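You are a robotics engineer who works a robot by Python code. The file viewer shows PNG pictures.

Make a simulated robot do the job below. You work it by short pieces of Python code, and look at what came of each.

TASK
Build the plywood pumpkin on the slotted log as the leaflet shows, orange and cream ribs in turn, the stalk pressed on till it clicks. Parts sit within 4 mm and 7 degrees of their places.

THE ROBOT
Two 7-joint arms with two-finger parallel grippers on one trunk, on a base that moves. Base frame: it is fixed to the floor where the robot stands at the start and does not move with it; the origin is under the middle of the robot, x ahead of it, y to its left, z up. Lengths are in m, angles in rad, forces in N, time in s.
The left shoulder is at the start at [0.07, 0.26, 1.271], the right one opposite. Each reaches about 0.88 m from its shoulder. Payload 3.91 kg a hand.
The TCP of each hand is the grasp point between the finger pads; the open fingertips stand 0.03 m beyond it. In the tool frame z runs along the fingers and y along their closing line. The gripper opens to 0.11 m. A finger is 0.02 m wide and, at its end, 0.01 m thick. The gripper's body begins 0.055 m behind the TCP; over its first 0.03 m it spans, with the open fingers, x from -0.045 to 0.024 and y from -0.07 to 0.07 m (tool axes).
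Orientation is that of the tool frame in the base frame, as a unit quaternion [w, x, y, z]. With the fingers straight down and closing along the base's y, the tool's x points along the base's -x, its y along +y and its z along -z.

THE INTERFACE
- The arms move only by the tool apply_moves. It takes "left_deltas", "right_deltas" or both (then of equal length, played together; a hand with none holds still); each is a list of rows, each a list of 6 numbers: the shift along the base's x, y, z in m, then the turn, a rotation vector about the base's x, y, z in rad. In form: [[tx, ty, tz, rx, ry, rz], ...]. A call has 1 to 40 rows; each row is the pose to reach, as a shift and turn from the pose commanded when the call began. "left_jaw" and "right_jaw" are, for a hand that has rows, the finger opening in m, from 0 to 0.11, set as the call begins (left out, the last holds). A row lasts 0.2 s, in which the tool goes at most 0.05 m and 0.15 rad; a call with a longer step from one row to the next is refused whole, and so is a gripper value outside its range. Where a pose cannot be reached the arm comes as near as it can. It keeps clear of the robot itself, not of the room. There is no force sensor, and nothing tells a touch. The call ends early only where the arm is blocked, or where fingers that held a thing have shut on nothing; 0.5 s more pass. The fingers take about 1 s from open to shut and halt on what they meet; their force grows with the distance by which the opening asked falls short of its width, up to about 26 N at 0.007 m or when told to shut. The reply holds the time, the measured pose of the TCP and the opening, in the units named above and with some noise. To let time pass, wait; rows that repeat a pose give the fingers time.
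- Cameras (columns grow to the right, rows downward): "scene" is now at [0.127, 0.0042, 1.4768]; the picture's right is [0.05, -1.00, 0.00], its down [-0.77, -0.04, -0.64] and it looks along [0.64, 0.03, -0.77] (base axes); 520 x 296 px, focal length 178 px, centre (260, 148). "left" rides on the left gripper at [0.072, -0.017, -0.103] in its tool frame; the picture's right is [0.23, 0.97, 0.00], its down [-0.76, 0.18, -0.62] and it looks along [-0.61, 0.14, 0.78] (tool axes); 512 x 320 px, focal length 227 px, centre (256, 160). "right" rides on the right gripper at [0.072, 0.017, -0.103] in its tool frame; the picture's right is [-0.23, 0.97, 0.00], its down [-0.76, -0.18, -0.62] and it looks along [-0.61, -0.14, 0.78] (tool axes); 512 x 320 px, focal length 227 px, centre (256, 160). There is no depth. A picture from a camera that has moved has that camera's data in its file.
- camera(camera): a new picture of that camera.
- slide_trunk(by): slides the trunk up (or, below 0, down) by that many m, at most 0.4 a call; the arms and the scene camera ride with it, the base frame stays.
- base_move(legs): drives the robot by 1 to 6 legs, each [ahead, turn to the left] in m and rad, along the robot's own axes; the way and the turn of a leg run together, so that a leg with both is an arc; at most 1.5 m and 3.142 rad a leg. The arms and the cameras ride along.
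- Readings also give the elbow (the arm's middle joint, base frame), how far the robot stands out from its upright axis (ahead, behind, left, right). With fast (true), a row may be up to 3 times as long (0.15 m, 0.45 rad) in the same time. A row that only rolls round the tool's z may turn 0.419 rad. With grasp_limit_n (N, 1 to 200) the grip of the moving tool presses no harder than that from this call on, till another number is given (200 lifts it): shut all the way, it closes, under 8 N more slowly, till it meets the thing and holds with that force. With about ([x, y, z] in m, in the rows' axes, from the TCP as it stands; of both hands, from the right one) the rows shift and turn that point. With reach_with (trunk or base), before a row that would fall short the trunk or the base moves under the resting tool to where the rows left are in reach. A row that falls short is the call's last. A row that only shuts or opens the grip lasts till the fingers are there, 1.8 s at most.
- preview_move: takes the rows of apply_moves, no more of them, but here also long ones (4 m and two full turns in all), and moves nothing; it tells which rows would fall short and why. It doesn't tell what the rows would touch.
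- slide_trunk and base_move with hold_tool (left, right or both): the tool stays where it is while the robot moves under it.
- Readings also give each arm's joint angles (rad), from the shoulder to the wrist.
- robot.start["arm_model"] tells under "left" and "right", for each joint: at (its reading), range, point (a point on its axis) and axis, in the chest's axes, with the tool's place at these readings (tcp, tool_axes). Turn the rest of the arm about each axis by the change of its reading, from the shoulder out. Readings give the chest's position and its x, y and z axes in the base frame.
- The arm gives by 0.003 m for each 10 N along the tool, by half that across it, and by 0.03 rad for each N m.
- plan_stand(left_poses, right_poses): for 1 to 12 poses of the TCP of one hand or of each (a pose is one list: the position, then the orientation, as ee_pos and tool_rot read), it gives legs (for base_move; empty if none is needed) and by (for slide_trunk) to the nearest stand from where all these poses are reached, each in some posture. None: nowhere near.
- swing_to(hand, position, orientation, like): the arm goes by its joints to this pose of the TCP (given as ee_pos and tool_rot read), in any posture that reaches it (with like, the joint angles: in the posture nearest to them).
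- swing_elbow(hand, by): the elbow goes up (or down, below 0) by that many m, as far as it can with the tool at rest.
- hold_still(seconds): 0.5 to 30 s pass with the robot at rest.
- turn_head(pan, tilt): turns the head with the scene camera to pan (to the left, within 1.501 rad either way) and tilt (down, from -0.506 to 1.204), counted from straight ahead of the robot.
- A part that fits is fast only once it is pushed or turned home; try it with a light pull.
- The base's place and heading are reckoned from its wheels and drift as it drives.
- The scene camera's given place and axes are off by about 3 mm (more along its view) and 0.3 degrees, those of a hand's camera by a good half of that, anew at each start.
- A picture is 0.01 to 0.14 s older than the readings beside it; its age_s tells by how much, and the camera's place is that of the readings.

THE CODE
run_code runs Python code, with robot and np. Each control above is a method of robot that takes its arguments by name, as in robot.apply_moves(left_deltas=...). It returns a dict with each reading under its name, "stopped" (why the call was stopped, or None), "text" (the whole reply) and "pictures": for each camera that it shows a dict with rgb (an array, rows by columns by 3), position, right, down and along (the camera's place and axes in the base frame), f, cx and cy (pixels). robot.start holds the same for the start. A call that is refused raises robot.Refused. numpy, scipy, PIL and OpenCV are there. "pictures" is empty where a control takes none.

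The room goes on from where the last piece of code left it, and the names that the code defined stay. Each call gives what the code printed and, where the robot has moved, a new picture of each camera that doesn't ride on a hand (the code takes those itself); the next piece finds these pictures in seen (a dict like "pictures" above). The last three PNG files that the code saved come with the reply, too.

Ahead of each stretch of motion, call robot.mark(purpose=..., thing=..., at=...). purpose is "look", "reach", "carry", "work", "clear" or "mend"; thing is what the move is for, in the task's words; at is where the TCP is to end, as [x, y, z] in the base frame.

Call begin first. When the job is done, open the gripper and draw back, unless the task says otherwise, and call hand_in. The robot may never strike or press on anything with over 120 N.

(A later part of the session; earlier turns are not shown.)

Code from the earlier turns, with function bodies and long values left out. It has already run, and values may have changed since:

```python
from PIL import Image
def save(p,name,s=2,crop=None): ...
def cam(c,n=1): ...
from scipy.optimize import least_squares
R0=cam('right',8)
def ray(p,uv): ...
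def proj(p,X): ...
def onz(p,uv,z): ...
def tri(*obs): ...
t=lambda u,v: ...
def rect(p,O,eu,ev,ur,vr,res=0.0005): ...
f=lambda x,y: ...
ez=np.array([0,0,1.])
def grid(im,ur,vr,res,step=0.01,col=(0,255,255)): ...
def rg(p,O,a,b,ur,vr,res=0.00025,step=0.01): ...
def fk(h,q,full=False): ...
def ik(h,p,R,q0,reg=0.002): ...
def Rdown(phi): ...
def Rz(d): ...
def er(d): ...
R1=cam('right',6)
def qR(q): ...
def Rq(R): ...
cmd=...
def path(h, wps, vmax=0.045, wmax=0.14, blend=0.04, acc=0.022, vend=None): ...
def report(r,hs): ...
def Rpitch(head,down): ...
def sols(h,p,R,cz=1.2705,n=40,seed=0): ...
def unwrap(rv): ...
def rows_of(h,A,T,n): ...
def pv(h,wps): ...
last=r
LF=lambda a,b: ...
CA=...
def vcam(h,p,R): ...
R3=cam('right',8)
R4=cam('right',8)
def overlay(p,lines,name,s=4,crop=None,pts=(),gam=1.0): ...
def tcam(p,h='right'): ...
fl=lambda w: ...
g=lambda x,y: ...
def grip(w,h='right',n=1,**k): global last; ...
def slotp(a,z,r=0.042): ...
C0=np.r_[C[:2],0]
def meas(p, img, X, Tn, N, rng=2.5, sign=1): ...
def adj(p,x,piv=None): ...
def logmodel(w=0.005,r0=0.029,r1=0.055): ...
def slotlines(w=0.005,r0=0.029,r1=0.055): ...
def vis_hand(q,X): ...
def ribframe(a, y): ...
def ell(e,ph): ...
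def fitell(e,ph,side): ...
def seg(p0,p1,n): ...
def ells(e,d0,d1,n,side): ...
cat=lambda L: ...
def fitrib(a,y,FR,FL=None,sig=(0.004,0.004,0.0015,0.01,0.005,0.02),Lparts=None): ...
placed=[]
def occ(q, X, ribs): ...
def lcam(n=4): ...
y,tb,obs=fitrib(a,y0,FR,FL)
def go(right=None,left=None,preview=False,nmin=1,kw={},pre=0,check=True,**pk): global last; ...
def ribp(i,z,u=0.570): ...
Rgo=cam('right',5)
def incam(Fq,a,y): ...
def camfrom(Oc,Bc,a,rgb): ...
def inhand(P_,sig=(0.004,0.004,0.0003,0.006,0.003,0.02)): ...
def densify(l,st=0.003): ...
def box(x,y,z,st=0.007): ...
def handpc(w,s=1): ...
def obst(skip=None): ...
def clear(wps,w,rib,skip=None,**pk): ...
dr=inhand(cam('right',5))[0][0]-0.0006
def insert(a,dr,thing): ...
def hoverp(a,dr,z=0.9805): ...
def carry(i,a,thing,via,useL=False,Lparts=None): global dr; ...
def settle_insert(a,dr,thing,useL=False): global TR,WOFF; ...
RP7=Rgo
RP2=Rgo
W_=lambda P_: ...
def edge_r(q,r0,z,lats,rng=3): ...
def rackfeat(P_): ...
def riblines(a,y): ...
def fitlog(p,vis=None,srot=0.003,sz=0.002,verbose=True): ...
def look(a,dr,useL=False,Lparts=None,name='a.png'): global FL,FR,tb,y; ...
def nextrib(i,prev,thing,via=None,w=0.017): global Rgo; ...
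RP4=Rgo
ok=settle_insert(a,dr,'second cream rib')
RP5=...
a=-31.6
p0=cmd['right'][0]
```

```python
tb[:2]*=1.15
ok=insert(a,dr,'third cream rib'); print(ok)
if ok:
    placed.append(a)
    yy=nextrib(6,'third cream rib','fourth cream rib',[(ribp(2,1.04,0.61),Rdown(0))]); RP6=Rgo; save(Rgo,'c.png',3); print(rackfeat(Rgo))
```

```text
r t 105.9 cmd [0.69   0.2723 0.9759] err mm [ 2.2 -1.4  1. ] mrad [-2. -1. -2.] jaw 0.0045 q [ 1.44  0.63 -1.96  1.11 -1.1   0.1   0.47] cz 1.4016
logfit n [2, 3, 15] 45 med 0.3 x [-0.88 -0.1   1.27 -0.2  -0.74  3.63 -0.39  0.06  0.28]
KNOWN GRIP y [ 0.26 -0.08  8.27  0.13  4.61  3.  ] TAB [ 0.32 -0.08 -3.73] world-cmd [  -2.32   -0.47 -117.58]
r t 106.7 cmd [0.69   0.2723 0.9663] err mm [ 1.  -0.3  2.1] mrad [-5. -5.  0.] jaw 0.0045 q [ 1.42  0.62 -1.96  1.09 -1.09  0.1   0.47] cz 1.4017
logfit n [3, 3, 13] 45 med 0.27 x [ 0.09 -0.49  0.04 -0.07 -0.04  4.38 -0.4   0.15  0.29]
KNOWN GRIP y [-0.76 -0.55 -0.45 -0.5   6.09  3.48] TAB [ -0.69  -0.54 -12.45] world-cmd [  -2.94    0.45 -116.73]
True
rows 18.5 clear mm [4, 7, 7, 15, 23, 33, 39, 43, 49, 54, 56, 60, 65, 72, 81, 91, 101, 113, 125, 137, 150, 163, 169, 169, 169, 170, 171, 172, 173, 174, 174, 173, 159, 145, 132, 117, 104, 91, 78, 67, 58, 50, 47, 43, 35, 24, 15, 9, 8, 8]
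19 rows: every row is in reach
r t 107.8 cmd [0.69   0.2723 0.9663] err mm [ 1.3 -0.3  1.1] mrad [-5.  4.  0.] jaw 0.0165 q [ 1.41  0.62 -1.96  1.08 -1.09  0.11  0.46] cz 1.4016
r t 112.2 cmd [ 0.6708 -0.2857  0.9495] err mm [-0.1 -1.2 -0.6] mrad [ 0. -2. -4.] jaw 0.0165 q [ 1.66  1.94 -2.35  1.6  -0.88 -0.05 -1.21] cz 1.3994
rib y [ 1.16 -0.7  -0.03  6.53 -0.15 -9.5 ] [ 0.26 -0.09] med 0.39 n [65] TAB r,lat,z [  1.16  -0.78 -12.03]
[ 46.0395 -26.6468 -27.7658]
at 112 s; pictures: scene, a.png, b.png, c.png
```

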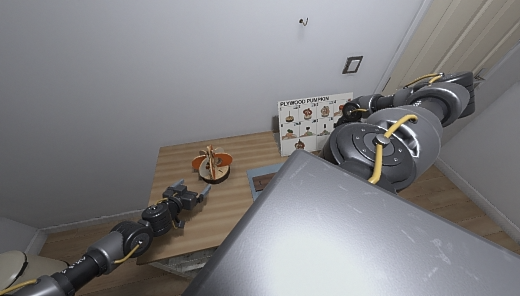

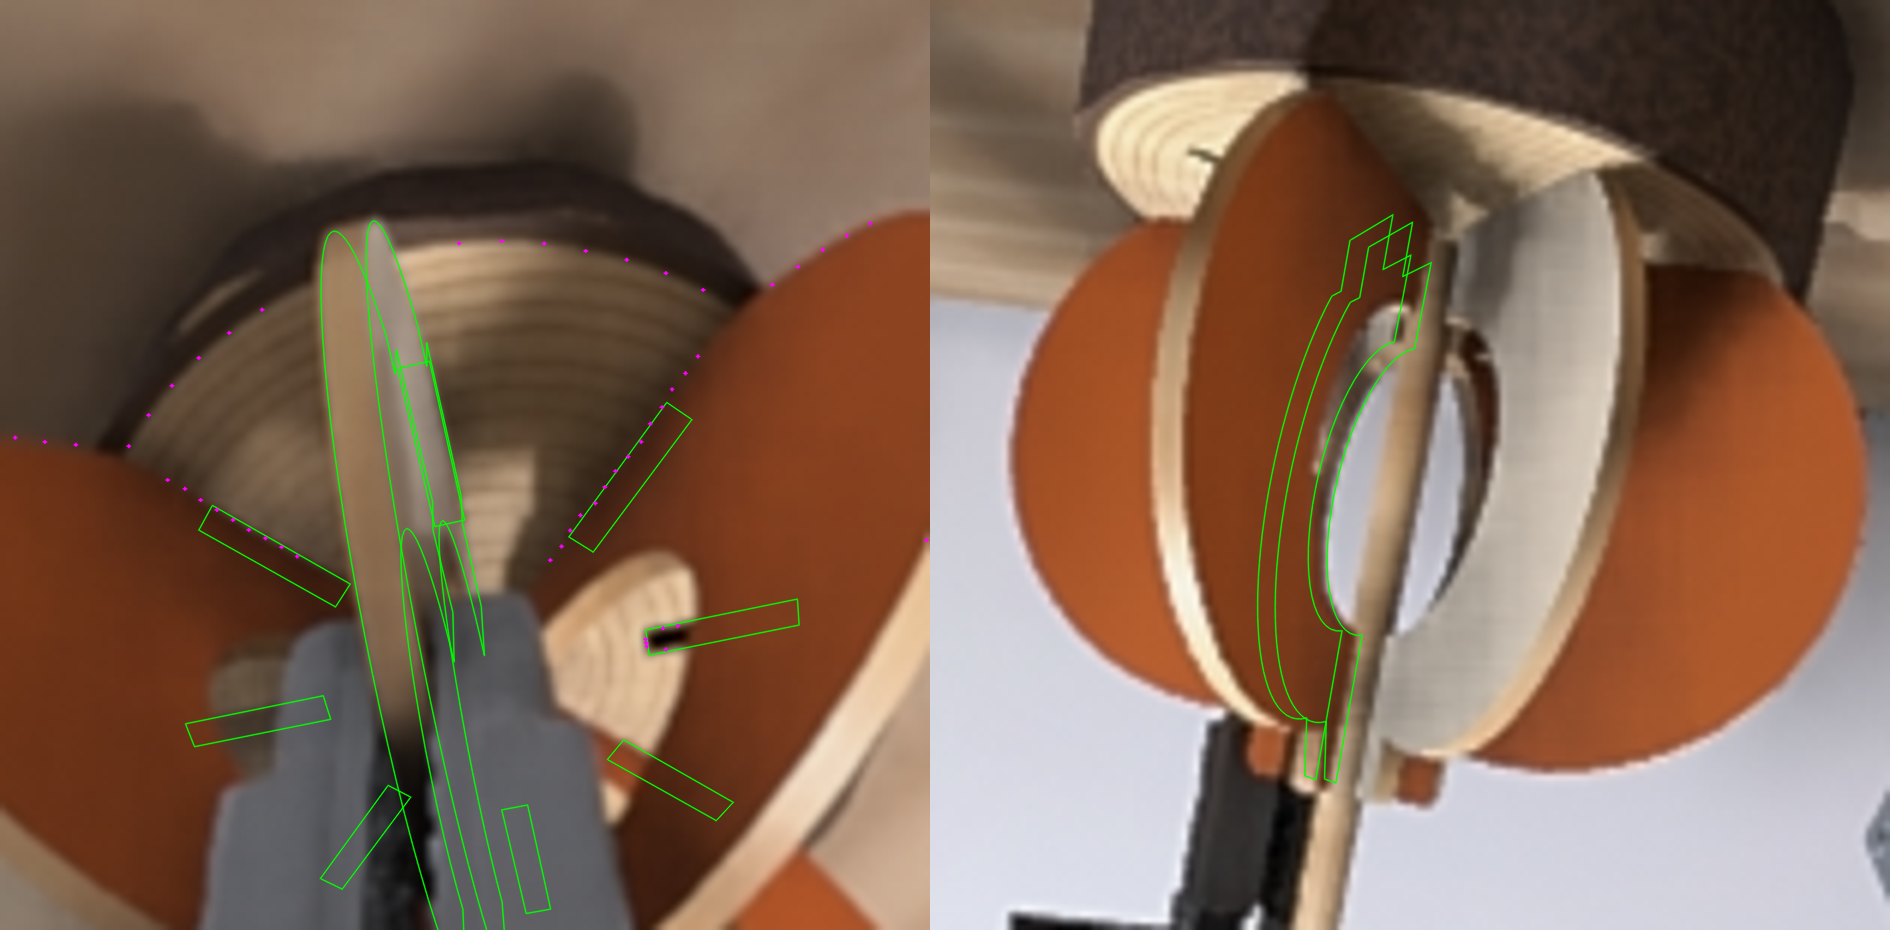

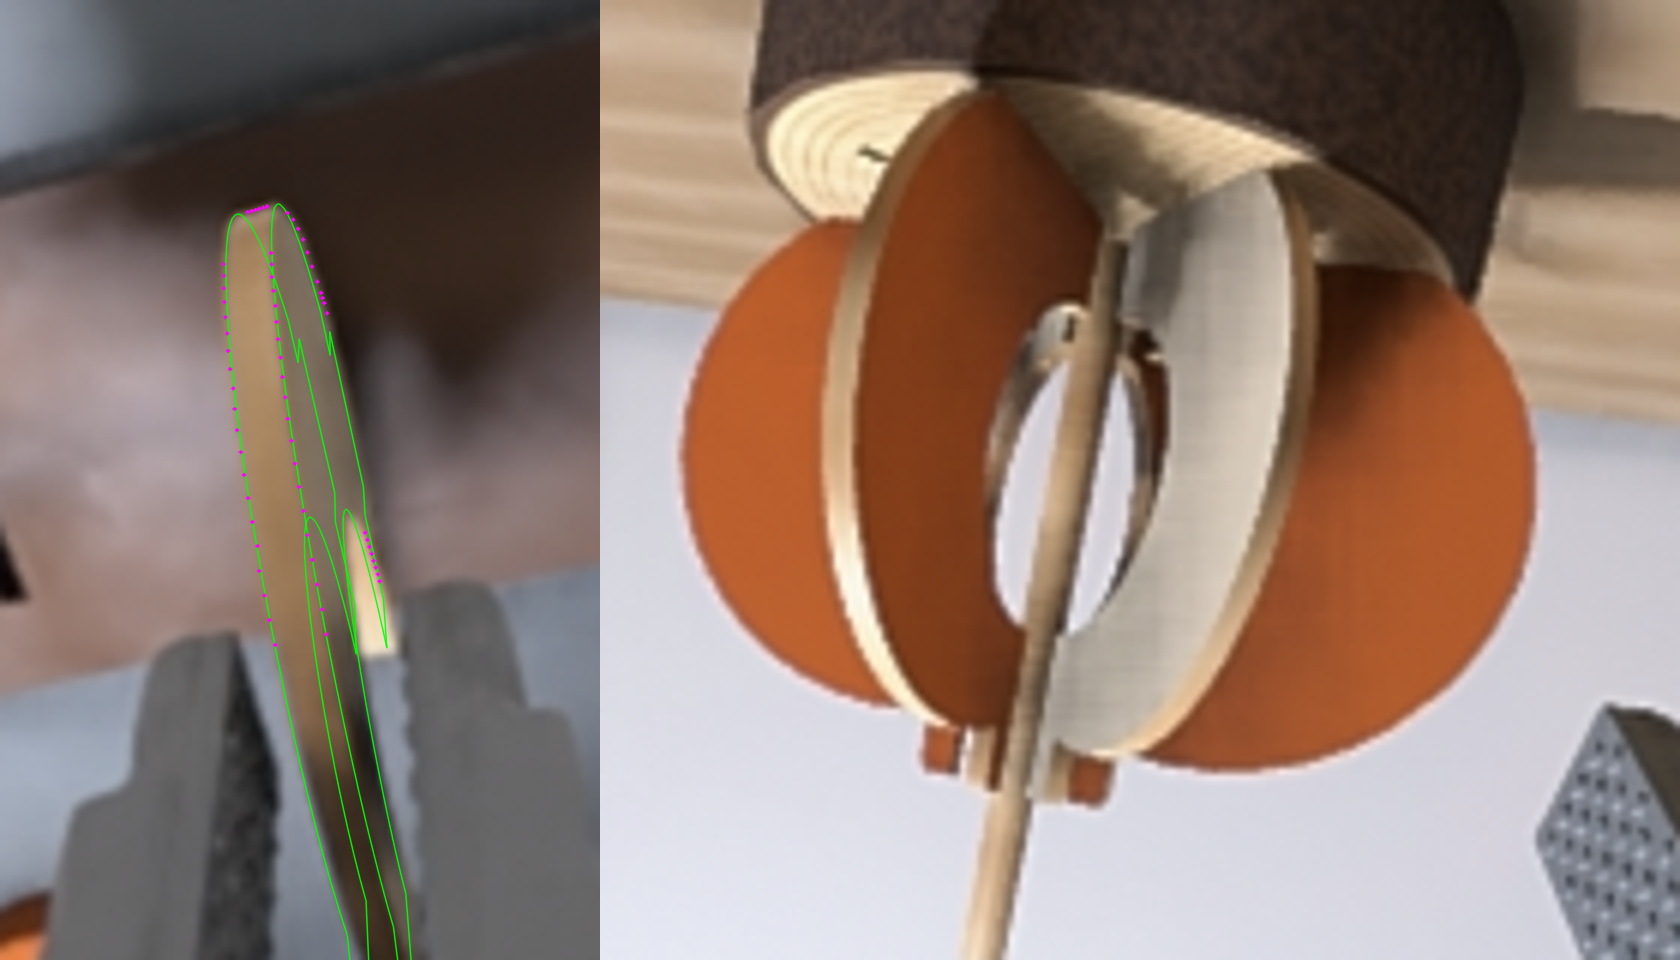

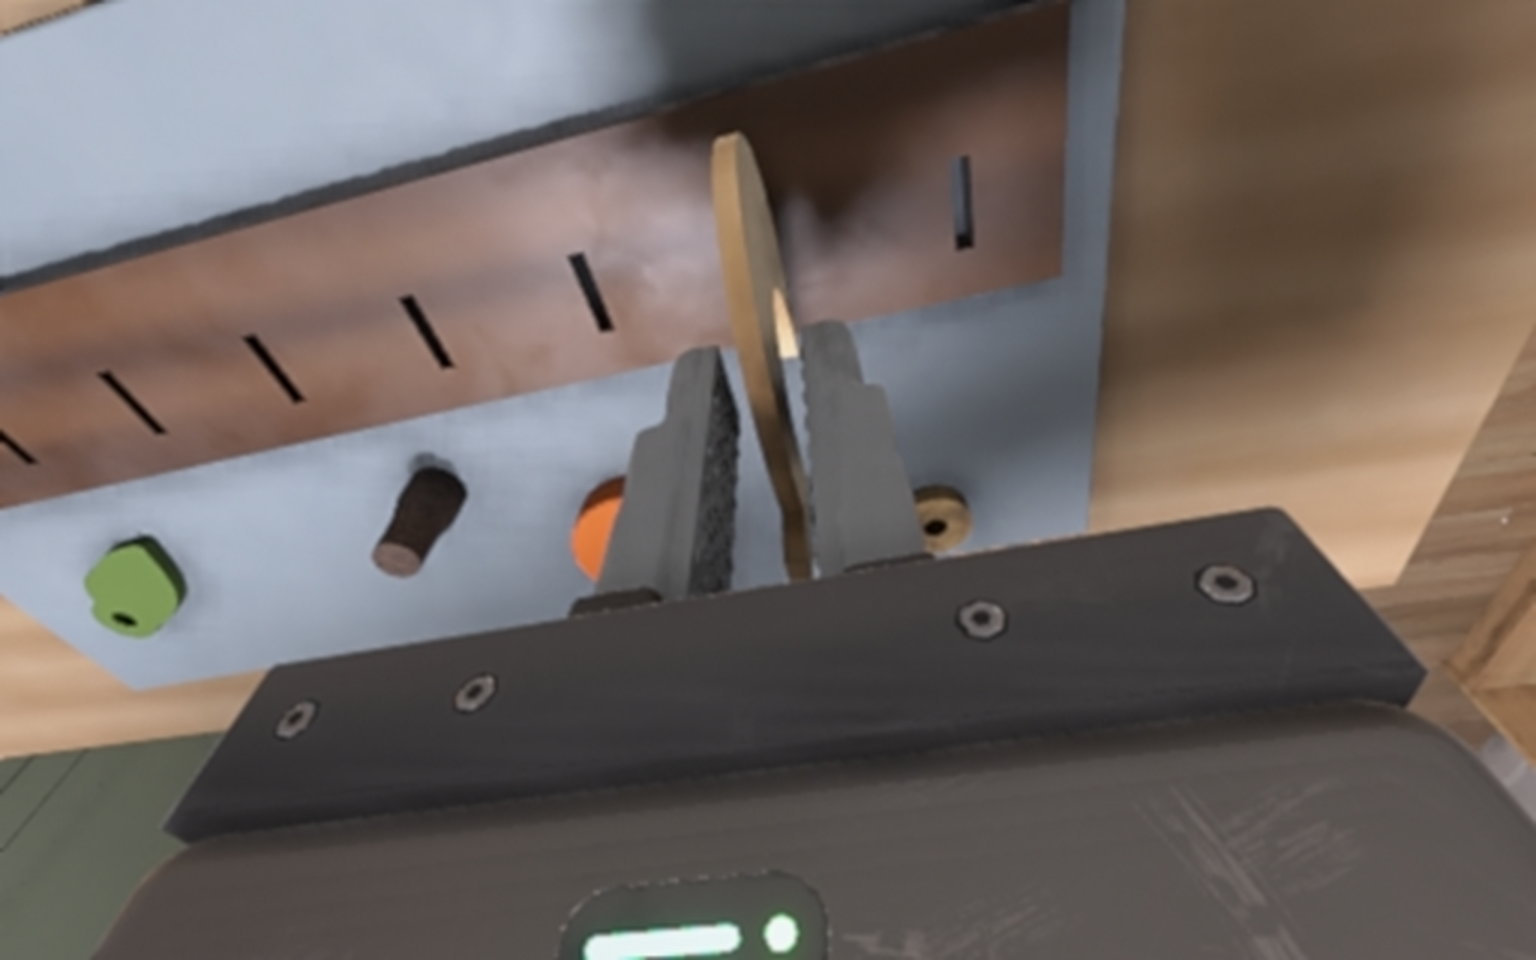

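```python
a=-121.6; p0=cmd['right'][0]
robot.mark(purpose='reach',thing='fourth cream rib',at=p0.tolist()); grip(0.0); DZ=-0.6*(last['right_ee_pos'][2]-p0[2])
carry(6,a,'fourth cream rib',[(p0+0.06*ez,None),(ribp(2,1.02,0.60),Rdown(-55)),(slotp(-112,1.02,0.125),Rdown(a+4)),(hoverp(a,-0.012,1.005),Rdown(a))])
```

```text
r t 113.1 cmd [ 0.6708 -0.2857  0.9495] err mm [-0.3 -1.1 -0.6] mrad [-2. -0.  4.] jaw 0.0049 q [ 1.66  1.93 -2.35  1.6  -0.88 -0.05 -1.22] cz 1.3994
rib y [  0.28  -0.62  -0.02   2.03  -0.17 -18.66] [ 0.3  -0.11] med 0.49 n [65] TAB r,lat,z [  0.27  -0.64 -12.02]
rows 24.1 clear mm [96, 105, 115, 122, 126, 128, 127, 128, 128, 128, 128, 129, 130, 130, 131, 132, 133, 134, 135, 137, 138, 139, 140, 140, 141, 143, 146, 149, 152, 157, 162, 153, 142, 131, 120, 110, 100, 90, 81, 73, 67, 61, 58, 54, 48, 41, 32, 26, 16, 10]
r t 118.8 cmd [0.6304 0.2579 0.9805] err mm [0.7 0.2 1.6] mrad [ 4.  0. -3.] jaw 0.0049 q [ 1.48  0.7  -2.    1.45 -1.08 -0.01  2.28] cz 1.3977
logfit n [0, 0, 13] 46 med 0.28 x [-0.52 -0.59  0.06 -3.95 -1.14  6.93 -0.37  0.   -0.51]
KNOWN GRIP y [-0.48 -0.51 13.51  1.18  2.22  4.46] TAB [-0.46 -0.52  1.51] world-cmd [  -0.08    0.36 -116.99]
at 119 s; pictures: scene, a.png
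```

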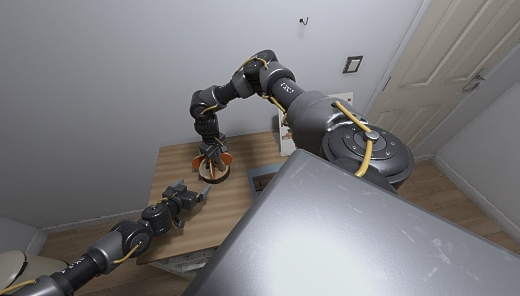

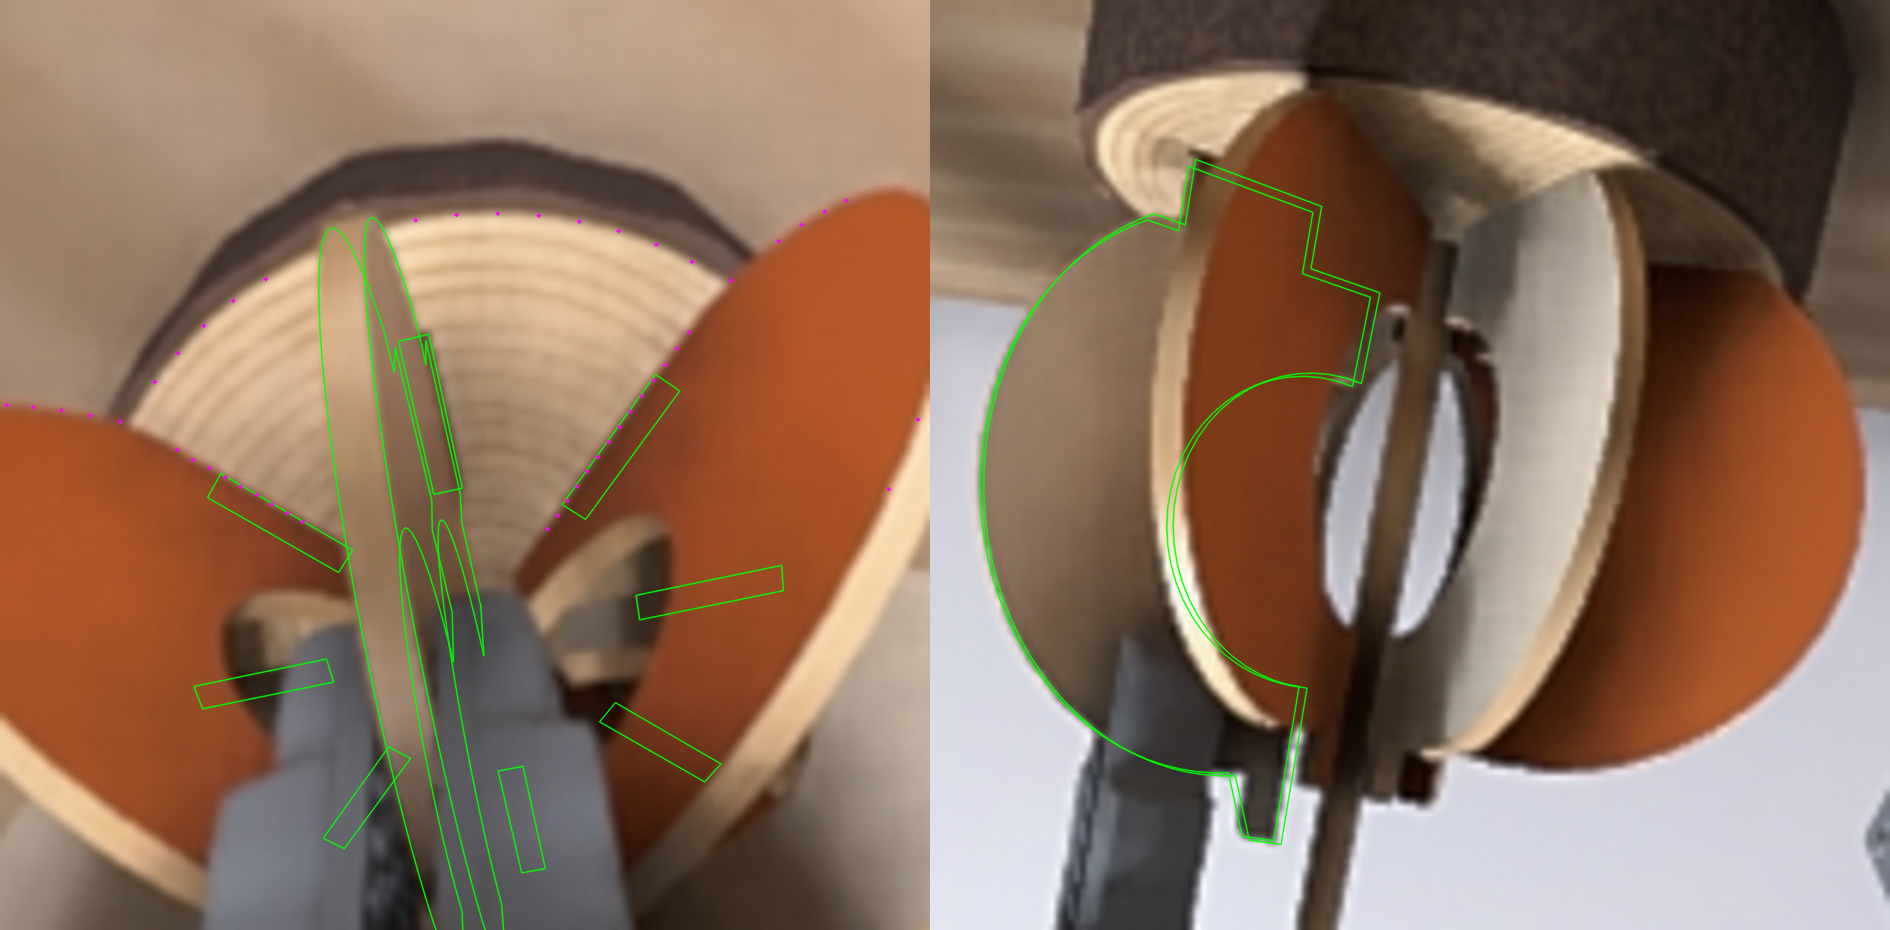

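```python
tb+=0.0004*er(a)
ok=insert(a,dr,'fourth cream rib'); print(ok)
print('cap',tri((RP2,t(1232,443)),(RP4,t(921,501)),(RP5,t(774,528)),(RP7,t(511,571)),(R0,t(743,415)),(R4,t(1504,333))))
print('ring',tri((RP4,t(1232,478)),(RP6,t(935,526)),(R0,t(591,454))))
print('stalk top',tri((RP2,t(1041,435)),(RP5,t(541,532)),(RP6,t(396,559)),(R0,t(867,433)),(R4,t(1365,308))))
print('leaf hole',tri((R3,t(575,330)),(R1,t(383,33)),(RP4,t(338,577)),(RP5,t(228,598)),(RP2,t(575,531)),(R0,t(1110,248))))
print('leaf tip',tri((R3,t(679,394)),(RP4,t(385,497)),(RP5,t(261,520)),(R1,t(284,65))))
print('mat corner',tri((RP5,t(225,672)),(RP6,t(138,689)),(R3,t(416,242)),(R4,t(754,528)),(R0,t(1184,105))))
save(RP2,'b.png',9,(315,100,512,180))
```

```text
r t 119.7 cmd [0.63   0.2581 0.9748] err mm [-0.9 -0.8  1.5] mrad [ 4.  0. -3.] jaw 0.0049 q [ 1.47  0.69 -2.    1.44 -1.07 -0.02  2.28] cz 1.3976
logfit n [0, 0, 13] 45 med 0.29 x [-0.92 -0.04  1.02 -5.46 -0.62  6.39 -0.37  0.   -0.49]
KNOWN GRIP y [0.41 0.06 8.05 1.79 2.67 4.36] TAB [ 0.45  0.04 -3.95] world-cmd [  -0.71   -0.27 -116.74]
r t 120.5 cmd [0.63   0.2581 0.9654] err mm [ 0.7 -0.7  2.1] mrad [ 4.  0. -3.] jaw 0.0049 q [ 1.45  0.68 -2.    1.42 -1.06 -0.02  2.27] cz 1.3977
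logfit n [0, 0, 13] 45 med 0.3 x [-0.72 -1.64  1.13 -5.17 -0.78  4.62 -0.37  0.   -0.48]
KNOWN GRIP y [ 0.07 -0.22 -0.12  1.18  2.78  3.58] TAB [  0.1   -0.23 -12.12] world-cmd [  -0.3    -0.12 -115.56]
True
cap (array([ 0.538 , -0.2359,  0.8438]), [array([ 0.3, -0.5]), array([-1.4, -0.1]), array([-0.8, -0.4]), array([-0.6,  0.7]), array([-1.2, -0.2]), array([ 1.1, -0.5])])
ring (array([ 0.5508, -0.3605,  0.8386]), [array([-0.9, -0.7]), array([-0.4,  0.4]), array([-0.5,  0.3])])
stalk top (array([ 0.5563, -0.1487,  0.8701]), [array([-0.3, -0.1]), array([-1.6,  0. ]), array([-0.5, -0.3]), array([-0.9, -0.3]), array([0.8, 0.1])])
leaf hole (array([0.4743, 0.0236, 0.834 ]), [array([0.5, 0.8]), array([-0.4, -1.3]), array([-1.5,  0.1]), array([-1.1, -0.3]), array([-0.9, -0.3]), array([-0.9, -0.7])])
leaf tip (array([ 0.5243, -0.0126,  0.8324]), [array([0.3, 0.1]), array([-2. , -0.8]), array([-1. , -0.4]), array([-1.1, -2.7])])
mat corner (array([0.4014, 0.0627, 0.8253]), [array([-0.6,  0.1]), array([-1.4, -0.6]), array([-0.5,  1.2]), array([-0.2, -0.4]), array([-0.7, -0.8])])
at 121 s; pictures: scene, a.png, b.png
```

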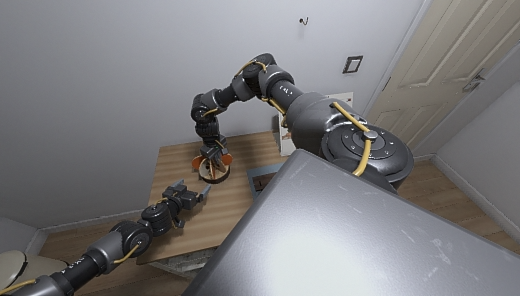

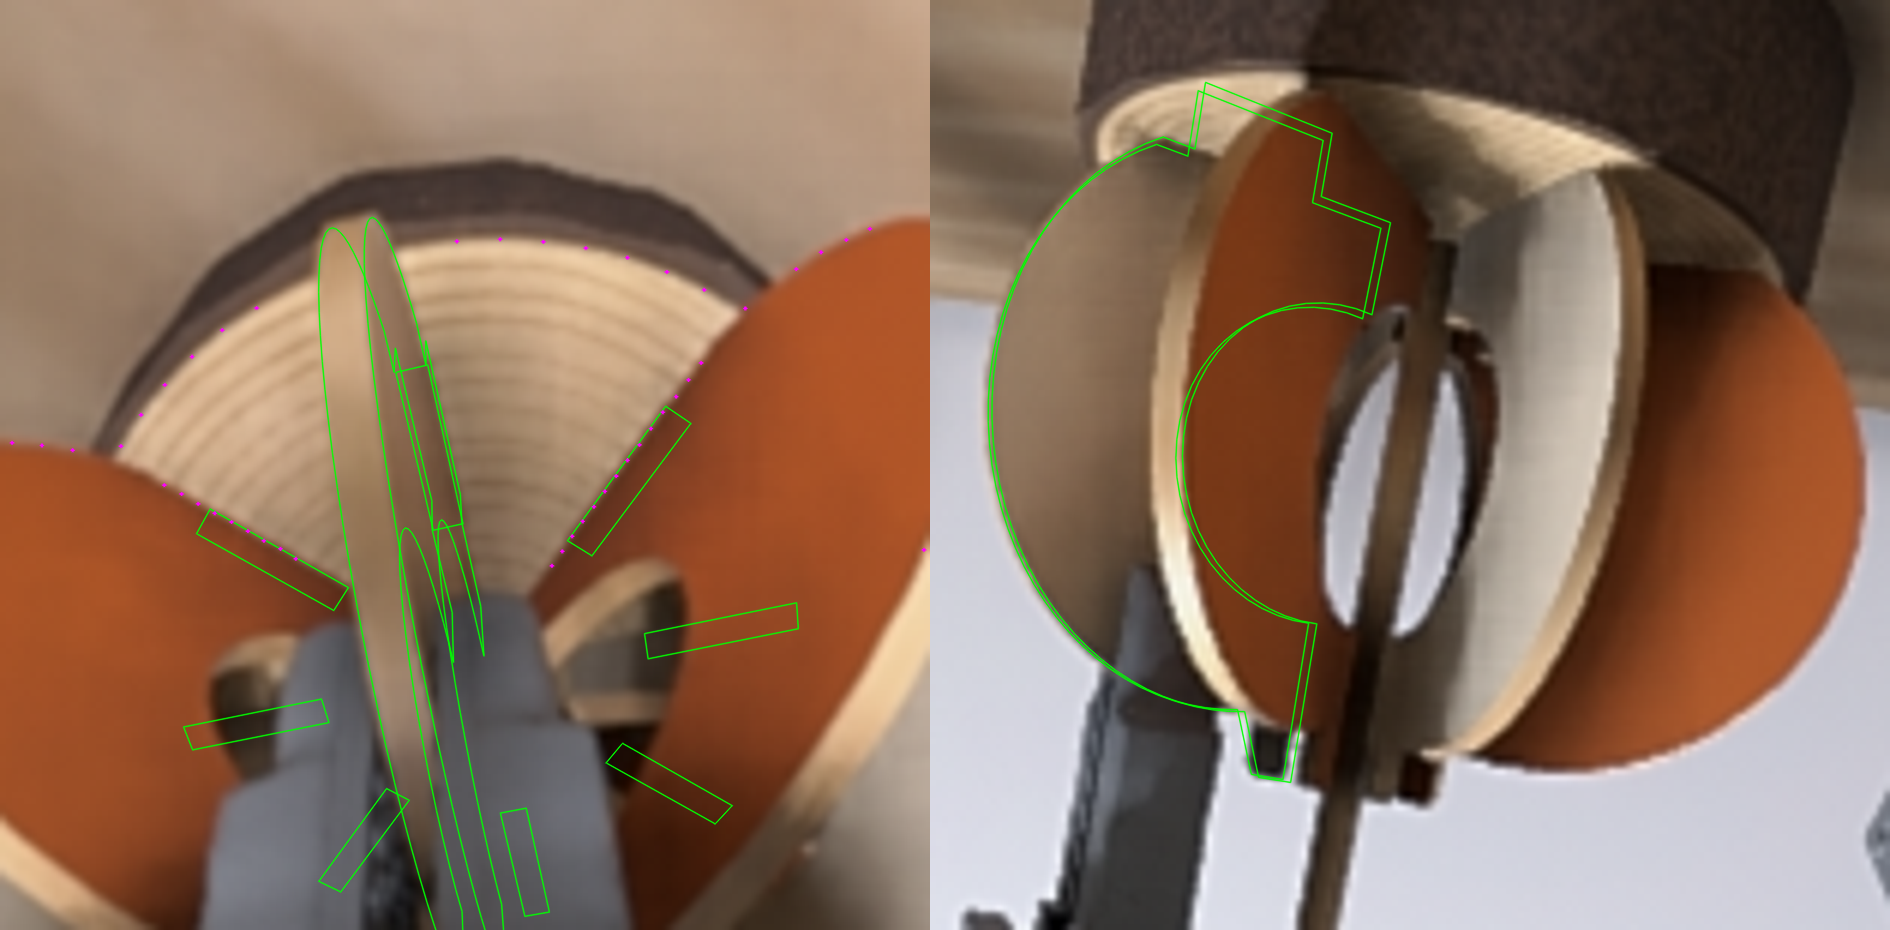

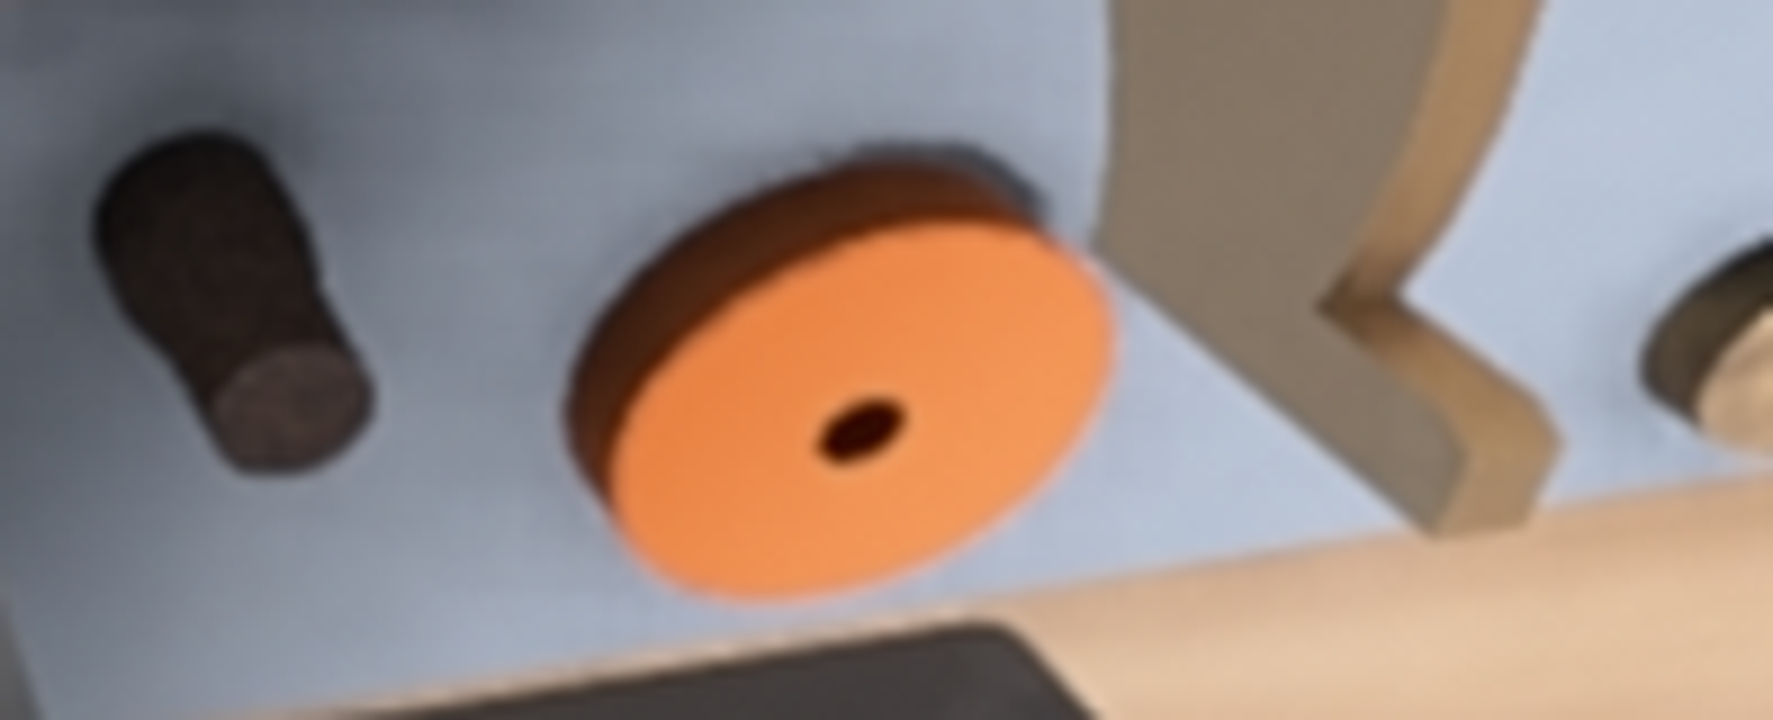

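```python
placed.append(a); p0=cmd['right'][0]; RT=Rdown(-9.1)
CAP=np.array([0.538,-0.2355,0.844])
wp=[(p0+0.08*ez,None),([0.60,0.0,1.0],Rdown(-65)),(CAP*[1,1,0]+0.925*ez,RT)]
d=clear(wp,0.017,False,blend=0.05); r=go(right=wp,blend=0.05,preview=True); assert 'short' not in r['text'] and d[1:].min()>0.0048
pv('right',[(p0+0.08*ez,Rdown(a))]+wp[1:]+[(CAP*[1,1,0]+0.86*ez,RT),(CAP*[1,1,0]+0.93*ez,RT),([0.62,0.05,1.05],RT),(C0+1.09*ez,RT),(C0+0.99*ez,RT)])
robot.mark(purpose='clear',thing='fourth cream rib',at=p0.tolist()); grip(0.017)
robot.mark(purpose='reach',thing='orange cap',at=[0.538,-0.2355,0.86])
go(right=wp,blend=0.05)
RC=cam('right',6); save(RC,'a.png',3); overlay(lcam(),[],'b.png',6,(170,10,350,185));
```

```text
rows 17.4 clear mm [4, 8, 8, 14, 20, 30, 38, 44, 47, 48, 51, 55, 60, 67, 74, 82, 91, 100, 108, 117, 126, 135, 145, 154, 161, 166, 173, 179, 185, 192, 199, 199, 199, 200, 201, 203, 205, 207, 210, 212, 215, 218, 222, 225, 227, 228, 228, 229, 230, 231]
18 rows: every row is in reach
every row is in reach
r t 121.1 cmd [0.63   0.2581 0.9654] err mm [-1.5 -0.4 -0.1] mrad [ 3. -1. -3.] jaw 0.0167 q [ 1.45  0.68 -2.    1.42 -1.06 -0.02  2.27] cz 1.3976
r t 125.1 cmd [ 0.538  -0.2355  0.925 ] err mm [ 0.2  0.5 -1.1] mrad [-4. -6. -3.] jaw 0.0167 q [ 0.85  1.73 -2.2   2.04 -0.24 -0.36 -0.46] cz 1.4012
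at 125 s; pictures: scene, a.png, b.png
```

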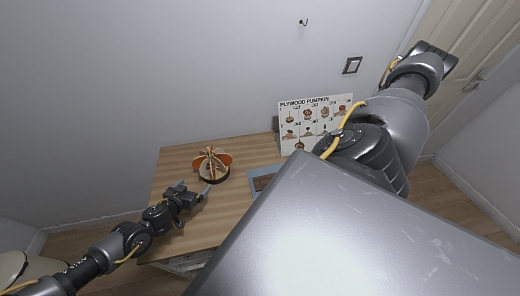

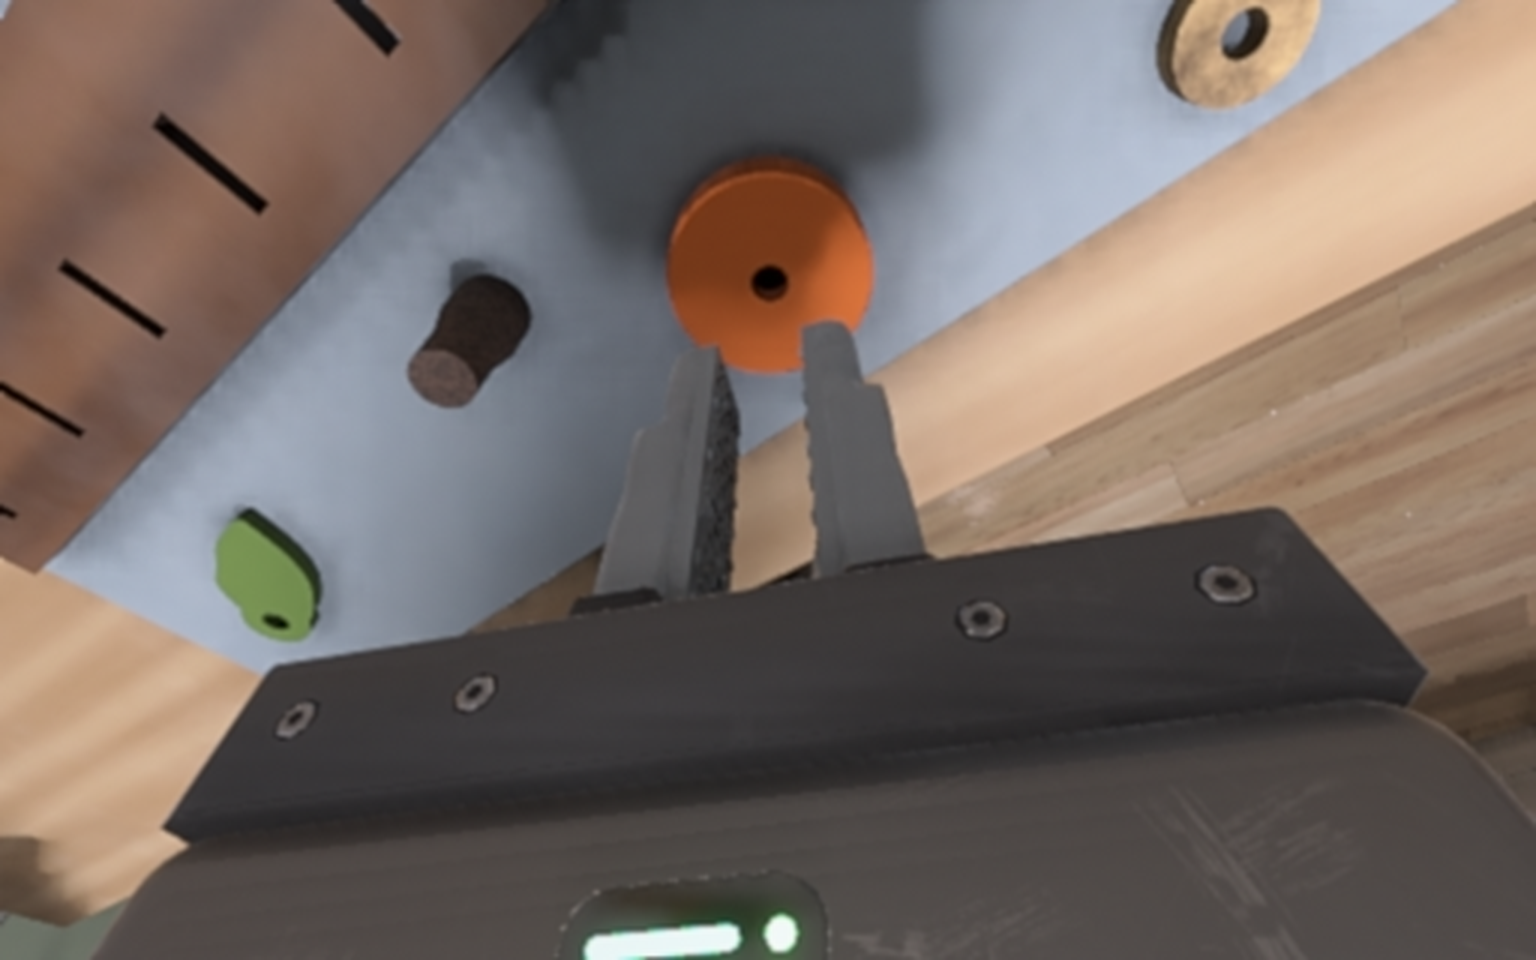

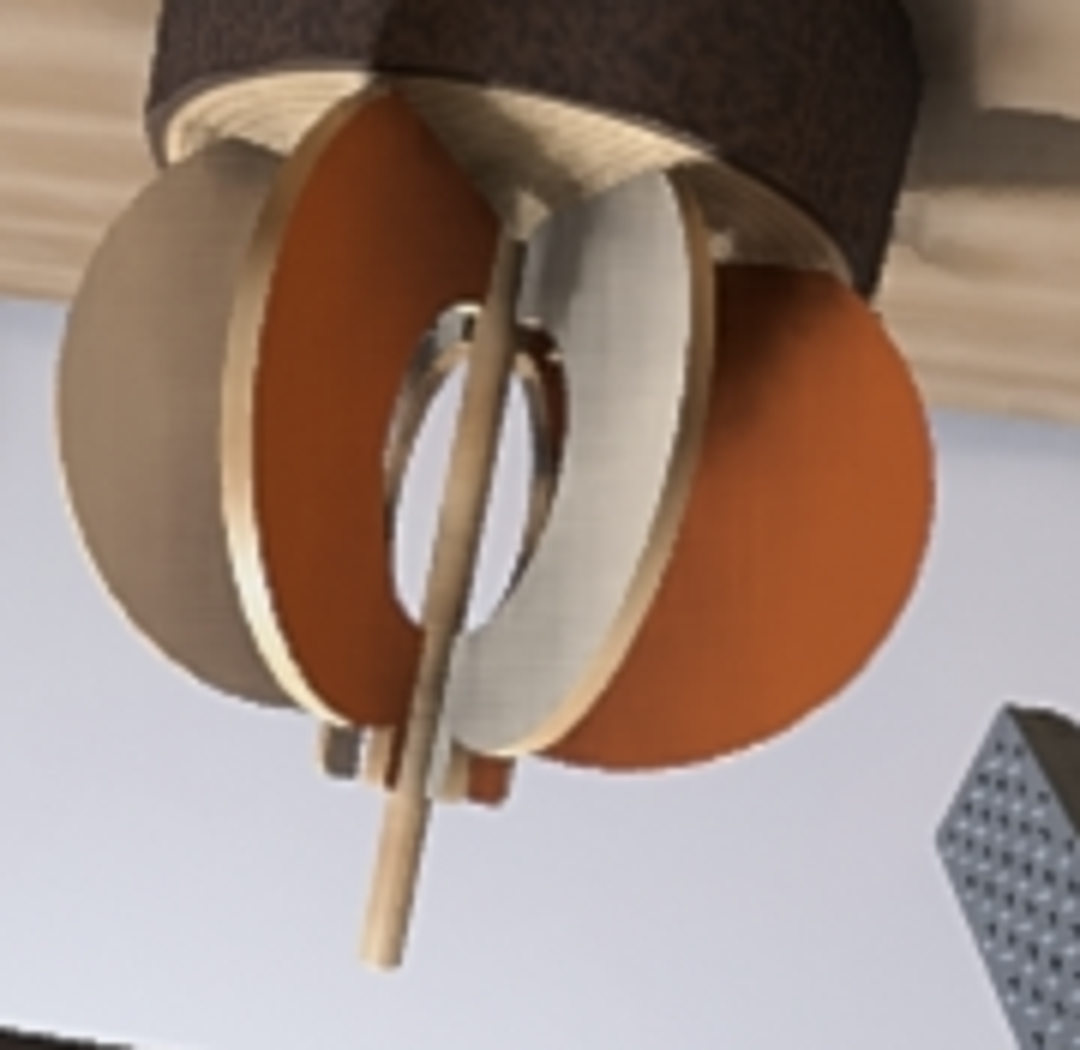

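```python
HE=np.array([0.002,0.0,-0.001])
def fix(p):
    R=np.array([p['right'],p['down'],p['along']]).T@CA['right']; q=dict(p); q['position']=p['position']+R@HE; return q
def T3(*obs): 
    X,e=tri(*[(fix(p),t(*uv)) for p,uv in obs]); return X,np.abs(e).max()
print('cap',T3((RP2,(1232,443)),(RP4,(921,501)),(RP5,(774,528)),(RP7,(511,571)),(R0,(743,415)),(R4,(1504,333)),(RC,(769,283))))
print('ring',T3((RP4,(1232,478)),(RP6,(935,526)),(R0,(591,454)),(RC,(1245,32))))
print('stalk top',T3((RP2,(1041,435)),(RP5,(541,532)),(RP6,(396,559)),(R0,(867,433)),(R4,(1365,308)),(RC,(443,378))))
print('leaf hole',T3((R3,(575,330)),(R1,(383,33)),(RP4,(338,577)),(RP5,(228,598)),(RP2,(575,531)),(R0,(1110,248)),(RC,(276,621))))
print('mat corner',T3((RP5,(225,672)),(RP6,(138,689)),(R3,(416,242)),(R4,(754,528)),(R0,(1184,105))),T3((R3,(989,92)),(R1,(434,373))))
print('rack corner',T3((R3,(695,225)),(R4,(719,303)),(RP2,(395,416)),(RP4,(130,477)),(R1,(431,196))),T3((RP5,(1261,236)),(RP6,(1061,276)),(RP7,(876,315)),(R0,(625,560))))
def circ(c,r_,ph=None):
    ph=np.radians(np.arange(0,361,6) if ph is None else np.array(ph,float)); N=np.c_[np.cos(ph),np.sin(ph),0*ph]; return np.array(c)+r_*N,np.c_[-N[:,1],N[:,0],0*ph],N
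def fitcirc(q,c,r_,ph=None,rngs=(3,2,1.3),fixr=False,img=None,sign=0,thr=4):
    x=np.array([c[0],c[1],r_]); img=q['rgb'].astype(float) if img is None else img
    for rng in rngs:
        m,n,st=meas(q,img,*circ([x[0],x[1],c[2]],x[2],ph),rng,sign); ok=st>thr
        s=least_squares(lambda x:np.r_[((proj(q,circ([x[0],x[1],c[2]],x[2],ph)[0])-m)*n).sum(1)[ok],(x[2]-r_)*(1e4 if fixr else 10)],x,loss='soft_l1',f_scale=0.2,x_scale=0.001); x=s.x
    return np.array([x[0],x[1],c[2]]),x[2],np.median(np.abs(s.fun)).round(2)
q=fix(RC); c=onz(q,t(769,283),0.8445); cc=fitcirc(q,c,0.029); ch=fitcirc(q,c,0.005,rngs=(1.5,1)); print(cc,ch)
c2=onz(fix(RP2),t(1232,443),0.8445); cc2=fitcirc(fix(RP2),c2,0.029); print(cc2)
cr=fitcirc(fix(RP4),onz(fix(RP4),t(1232,478),0.839),0.015); print('ring',cr,fitcirc(q,onz(q,t(1245,32),0.839),0.005))
cs=fitcirc(q,onz(q,t(443,378),0.871),0.008); print('stalk',cs)
i1=overlay(fix(RP2),[circ(cc2[0],cc2[1])[0],circ(cc2[0]-0.016*ez,cc2[1])[0]],None,8,(370,105,445,180))
i2=overlay(fix(RP4),[circ(cr[0],cr[1])[0],circ(cr[0]-0.011*ez,cr[1])[0]],None,8,(385,120,435,195))
i3=overlay(q,[circ(cs[0],cs[1])[0],circ(cs[0]-0.043*ez,0.012)[0]],None,8,(125,75,190,150),gam=0.6)
Image.fromarray(np.hstack([i1,i2,i3])).save('a.png')
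```

```text
cap (array([ 0.5387, -0.236 ,  0.8434]), np.float64(1.3))
ring (array([ 0.5507, -0.362 ,  0.8373]), np.float64(2.9))
stalk top (array([ 0.5572, -0.1485,  0.8695]), np.float64(1.0))
leaf hole (array([0.4741, 0.0243, 0.8333]), np.float64(1.3))
mat corner (array([0.401 , 0.0642, 0.8247]), np.float64(1.1)) (array([0.6614, 0.135 , 0.8224]), np.float64(0.2))
rack corner (array([0.5358, 0.081 , 0.8381]), np.float64(1.0)) (array([ 0.6652, -0.3793,  0.8412]), np.float64(3.7))
(array([ 0.5397, -0.2374,  0.8445]), np.float64(0.02911418002211963), np.float64(0.1)) (array([ 0.5389, -0.237 ,  0.8445]), np.float64(0.005078528091314934), np.float64(0.04))
(array([ 0.5395, -0.2348,  0.8445]), np.float64(0.029040522705211874), np.float64(0.09))
ring (array([ 0.5518, -0.3615,  0.839 ]), np.float64(0.01567880594781359), np.float64(0.13)) (array([ 0.5508, -0.3631,  0.839 ]), np.float64(0.005151460605760525), np.float64(0.04))
stalk (array([ 0.5577, -0.1504,  0.871 ]), np.float64(0.0089041403079347), np.float64(0.07))
at 125 s; pictures: a.png
```

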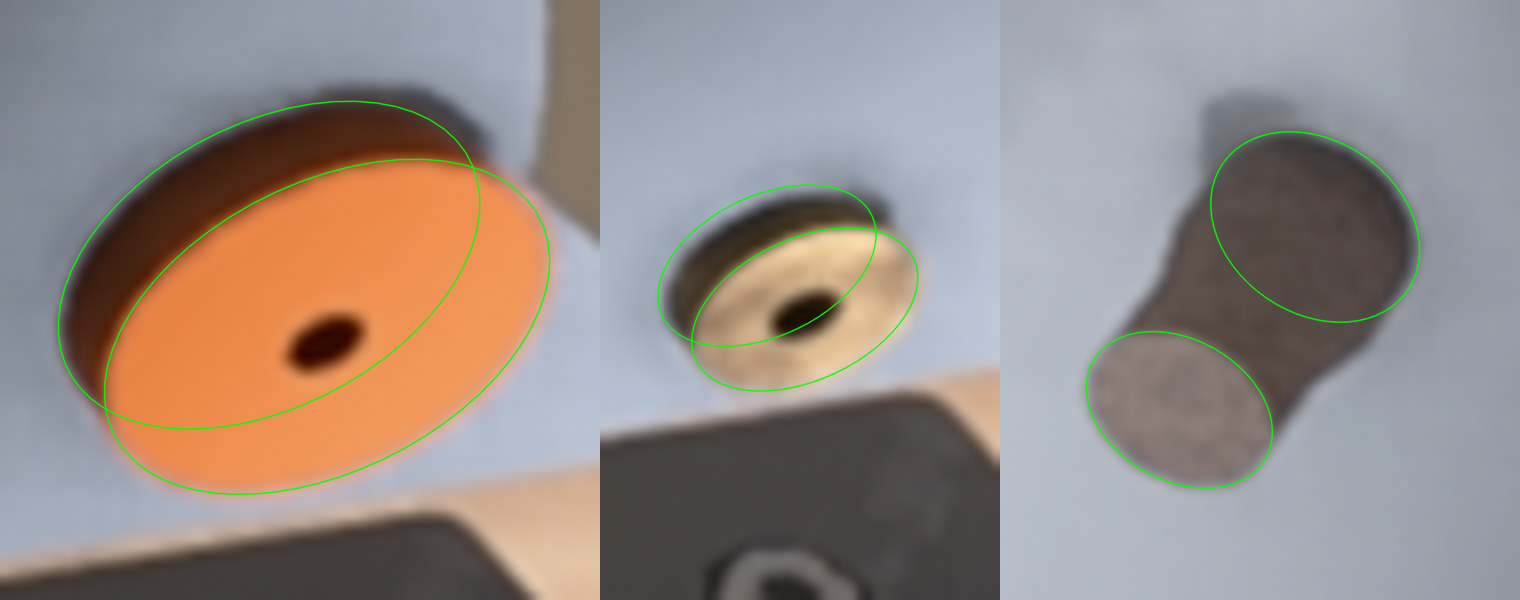

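```python
go(right=[([0.539,-0.2368,0.8605],RT)],kw=dict(right_jaw=0.076),acc=0.006)
RCo=cam('right',5)
def tcam(p,h='right'):
    v=vcam(h,np.zeros(3),np.eye(3)); v['position']=v['position']+HE; v['rgb']=p['rgb']; return v
cc=fitcirc(tcam(RCo),[0,0,0.017],0.029,np.r_[-60:61:5,150:211:5],rngs=(5,3,1.5)); print(cc)
assert np.abs(cc[0][:2]).max()<0.003
grip(0.0); RCg=cam('right',6)
cg=fitcirc(tcam(RCg),cc[0],0.029,np.r_[-60:61:5,150:211:5],rngs=(4,2,1.5)); print(cg,fitcirc(tcam(RCg),cg[0],0.005))
Image.fromarray(np.vstack([overlay(tcam(P_),[circ(c_[0],c_[1])[0]],None,5,(150,70,370,200)) for P_,c_ in [(RCo,cc),(RCg,cg)]])).save('a.png')
```

```text
r t 126.9 cmd [ 0.539  -0.2368  0.8605] err mm [-0.7 -1.   1.6] mrad [-4.  4. -1.] jaw 0.0764 q [ 0.75  1.51 -2.3   1.86 -0.02 -0.33 -0.4 ] cz 1.4011
(array([ 0.0006, -0.0017,  0.017 ]), np.float64(0.028868206748846027), np.float64(0.11))
r t 128.1 cmd [ 0.539  -0.2368  0.8605] err mm [-0.5 -1.3  1.4] mrad [-4.  6. -1.] jaw 0.0583 q [ 0.75  1.51 -2.3   1.86 -0.02 -0.33 -0.4 ] cz 1.4011
(array([-0.0004, -0.0002,  0.017 ]), np.float64(0.028972197085370556), np.float64(0.1)) (array([-0.0014, -0.0003,  0.017 ]), np.float64(0.0052306922329856), np.float64(0.05))
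at 128 s; pictures: scene, a.png
```

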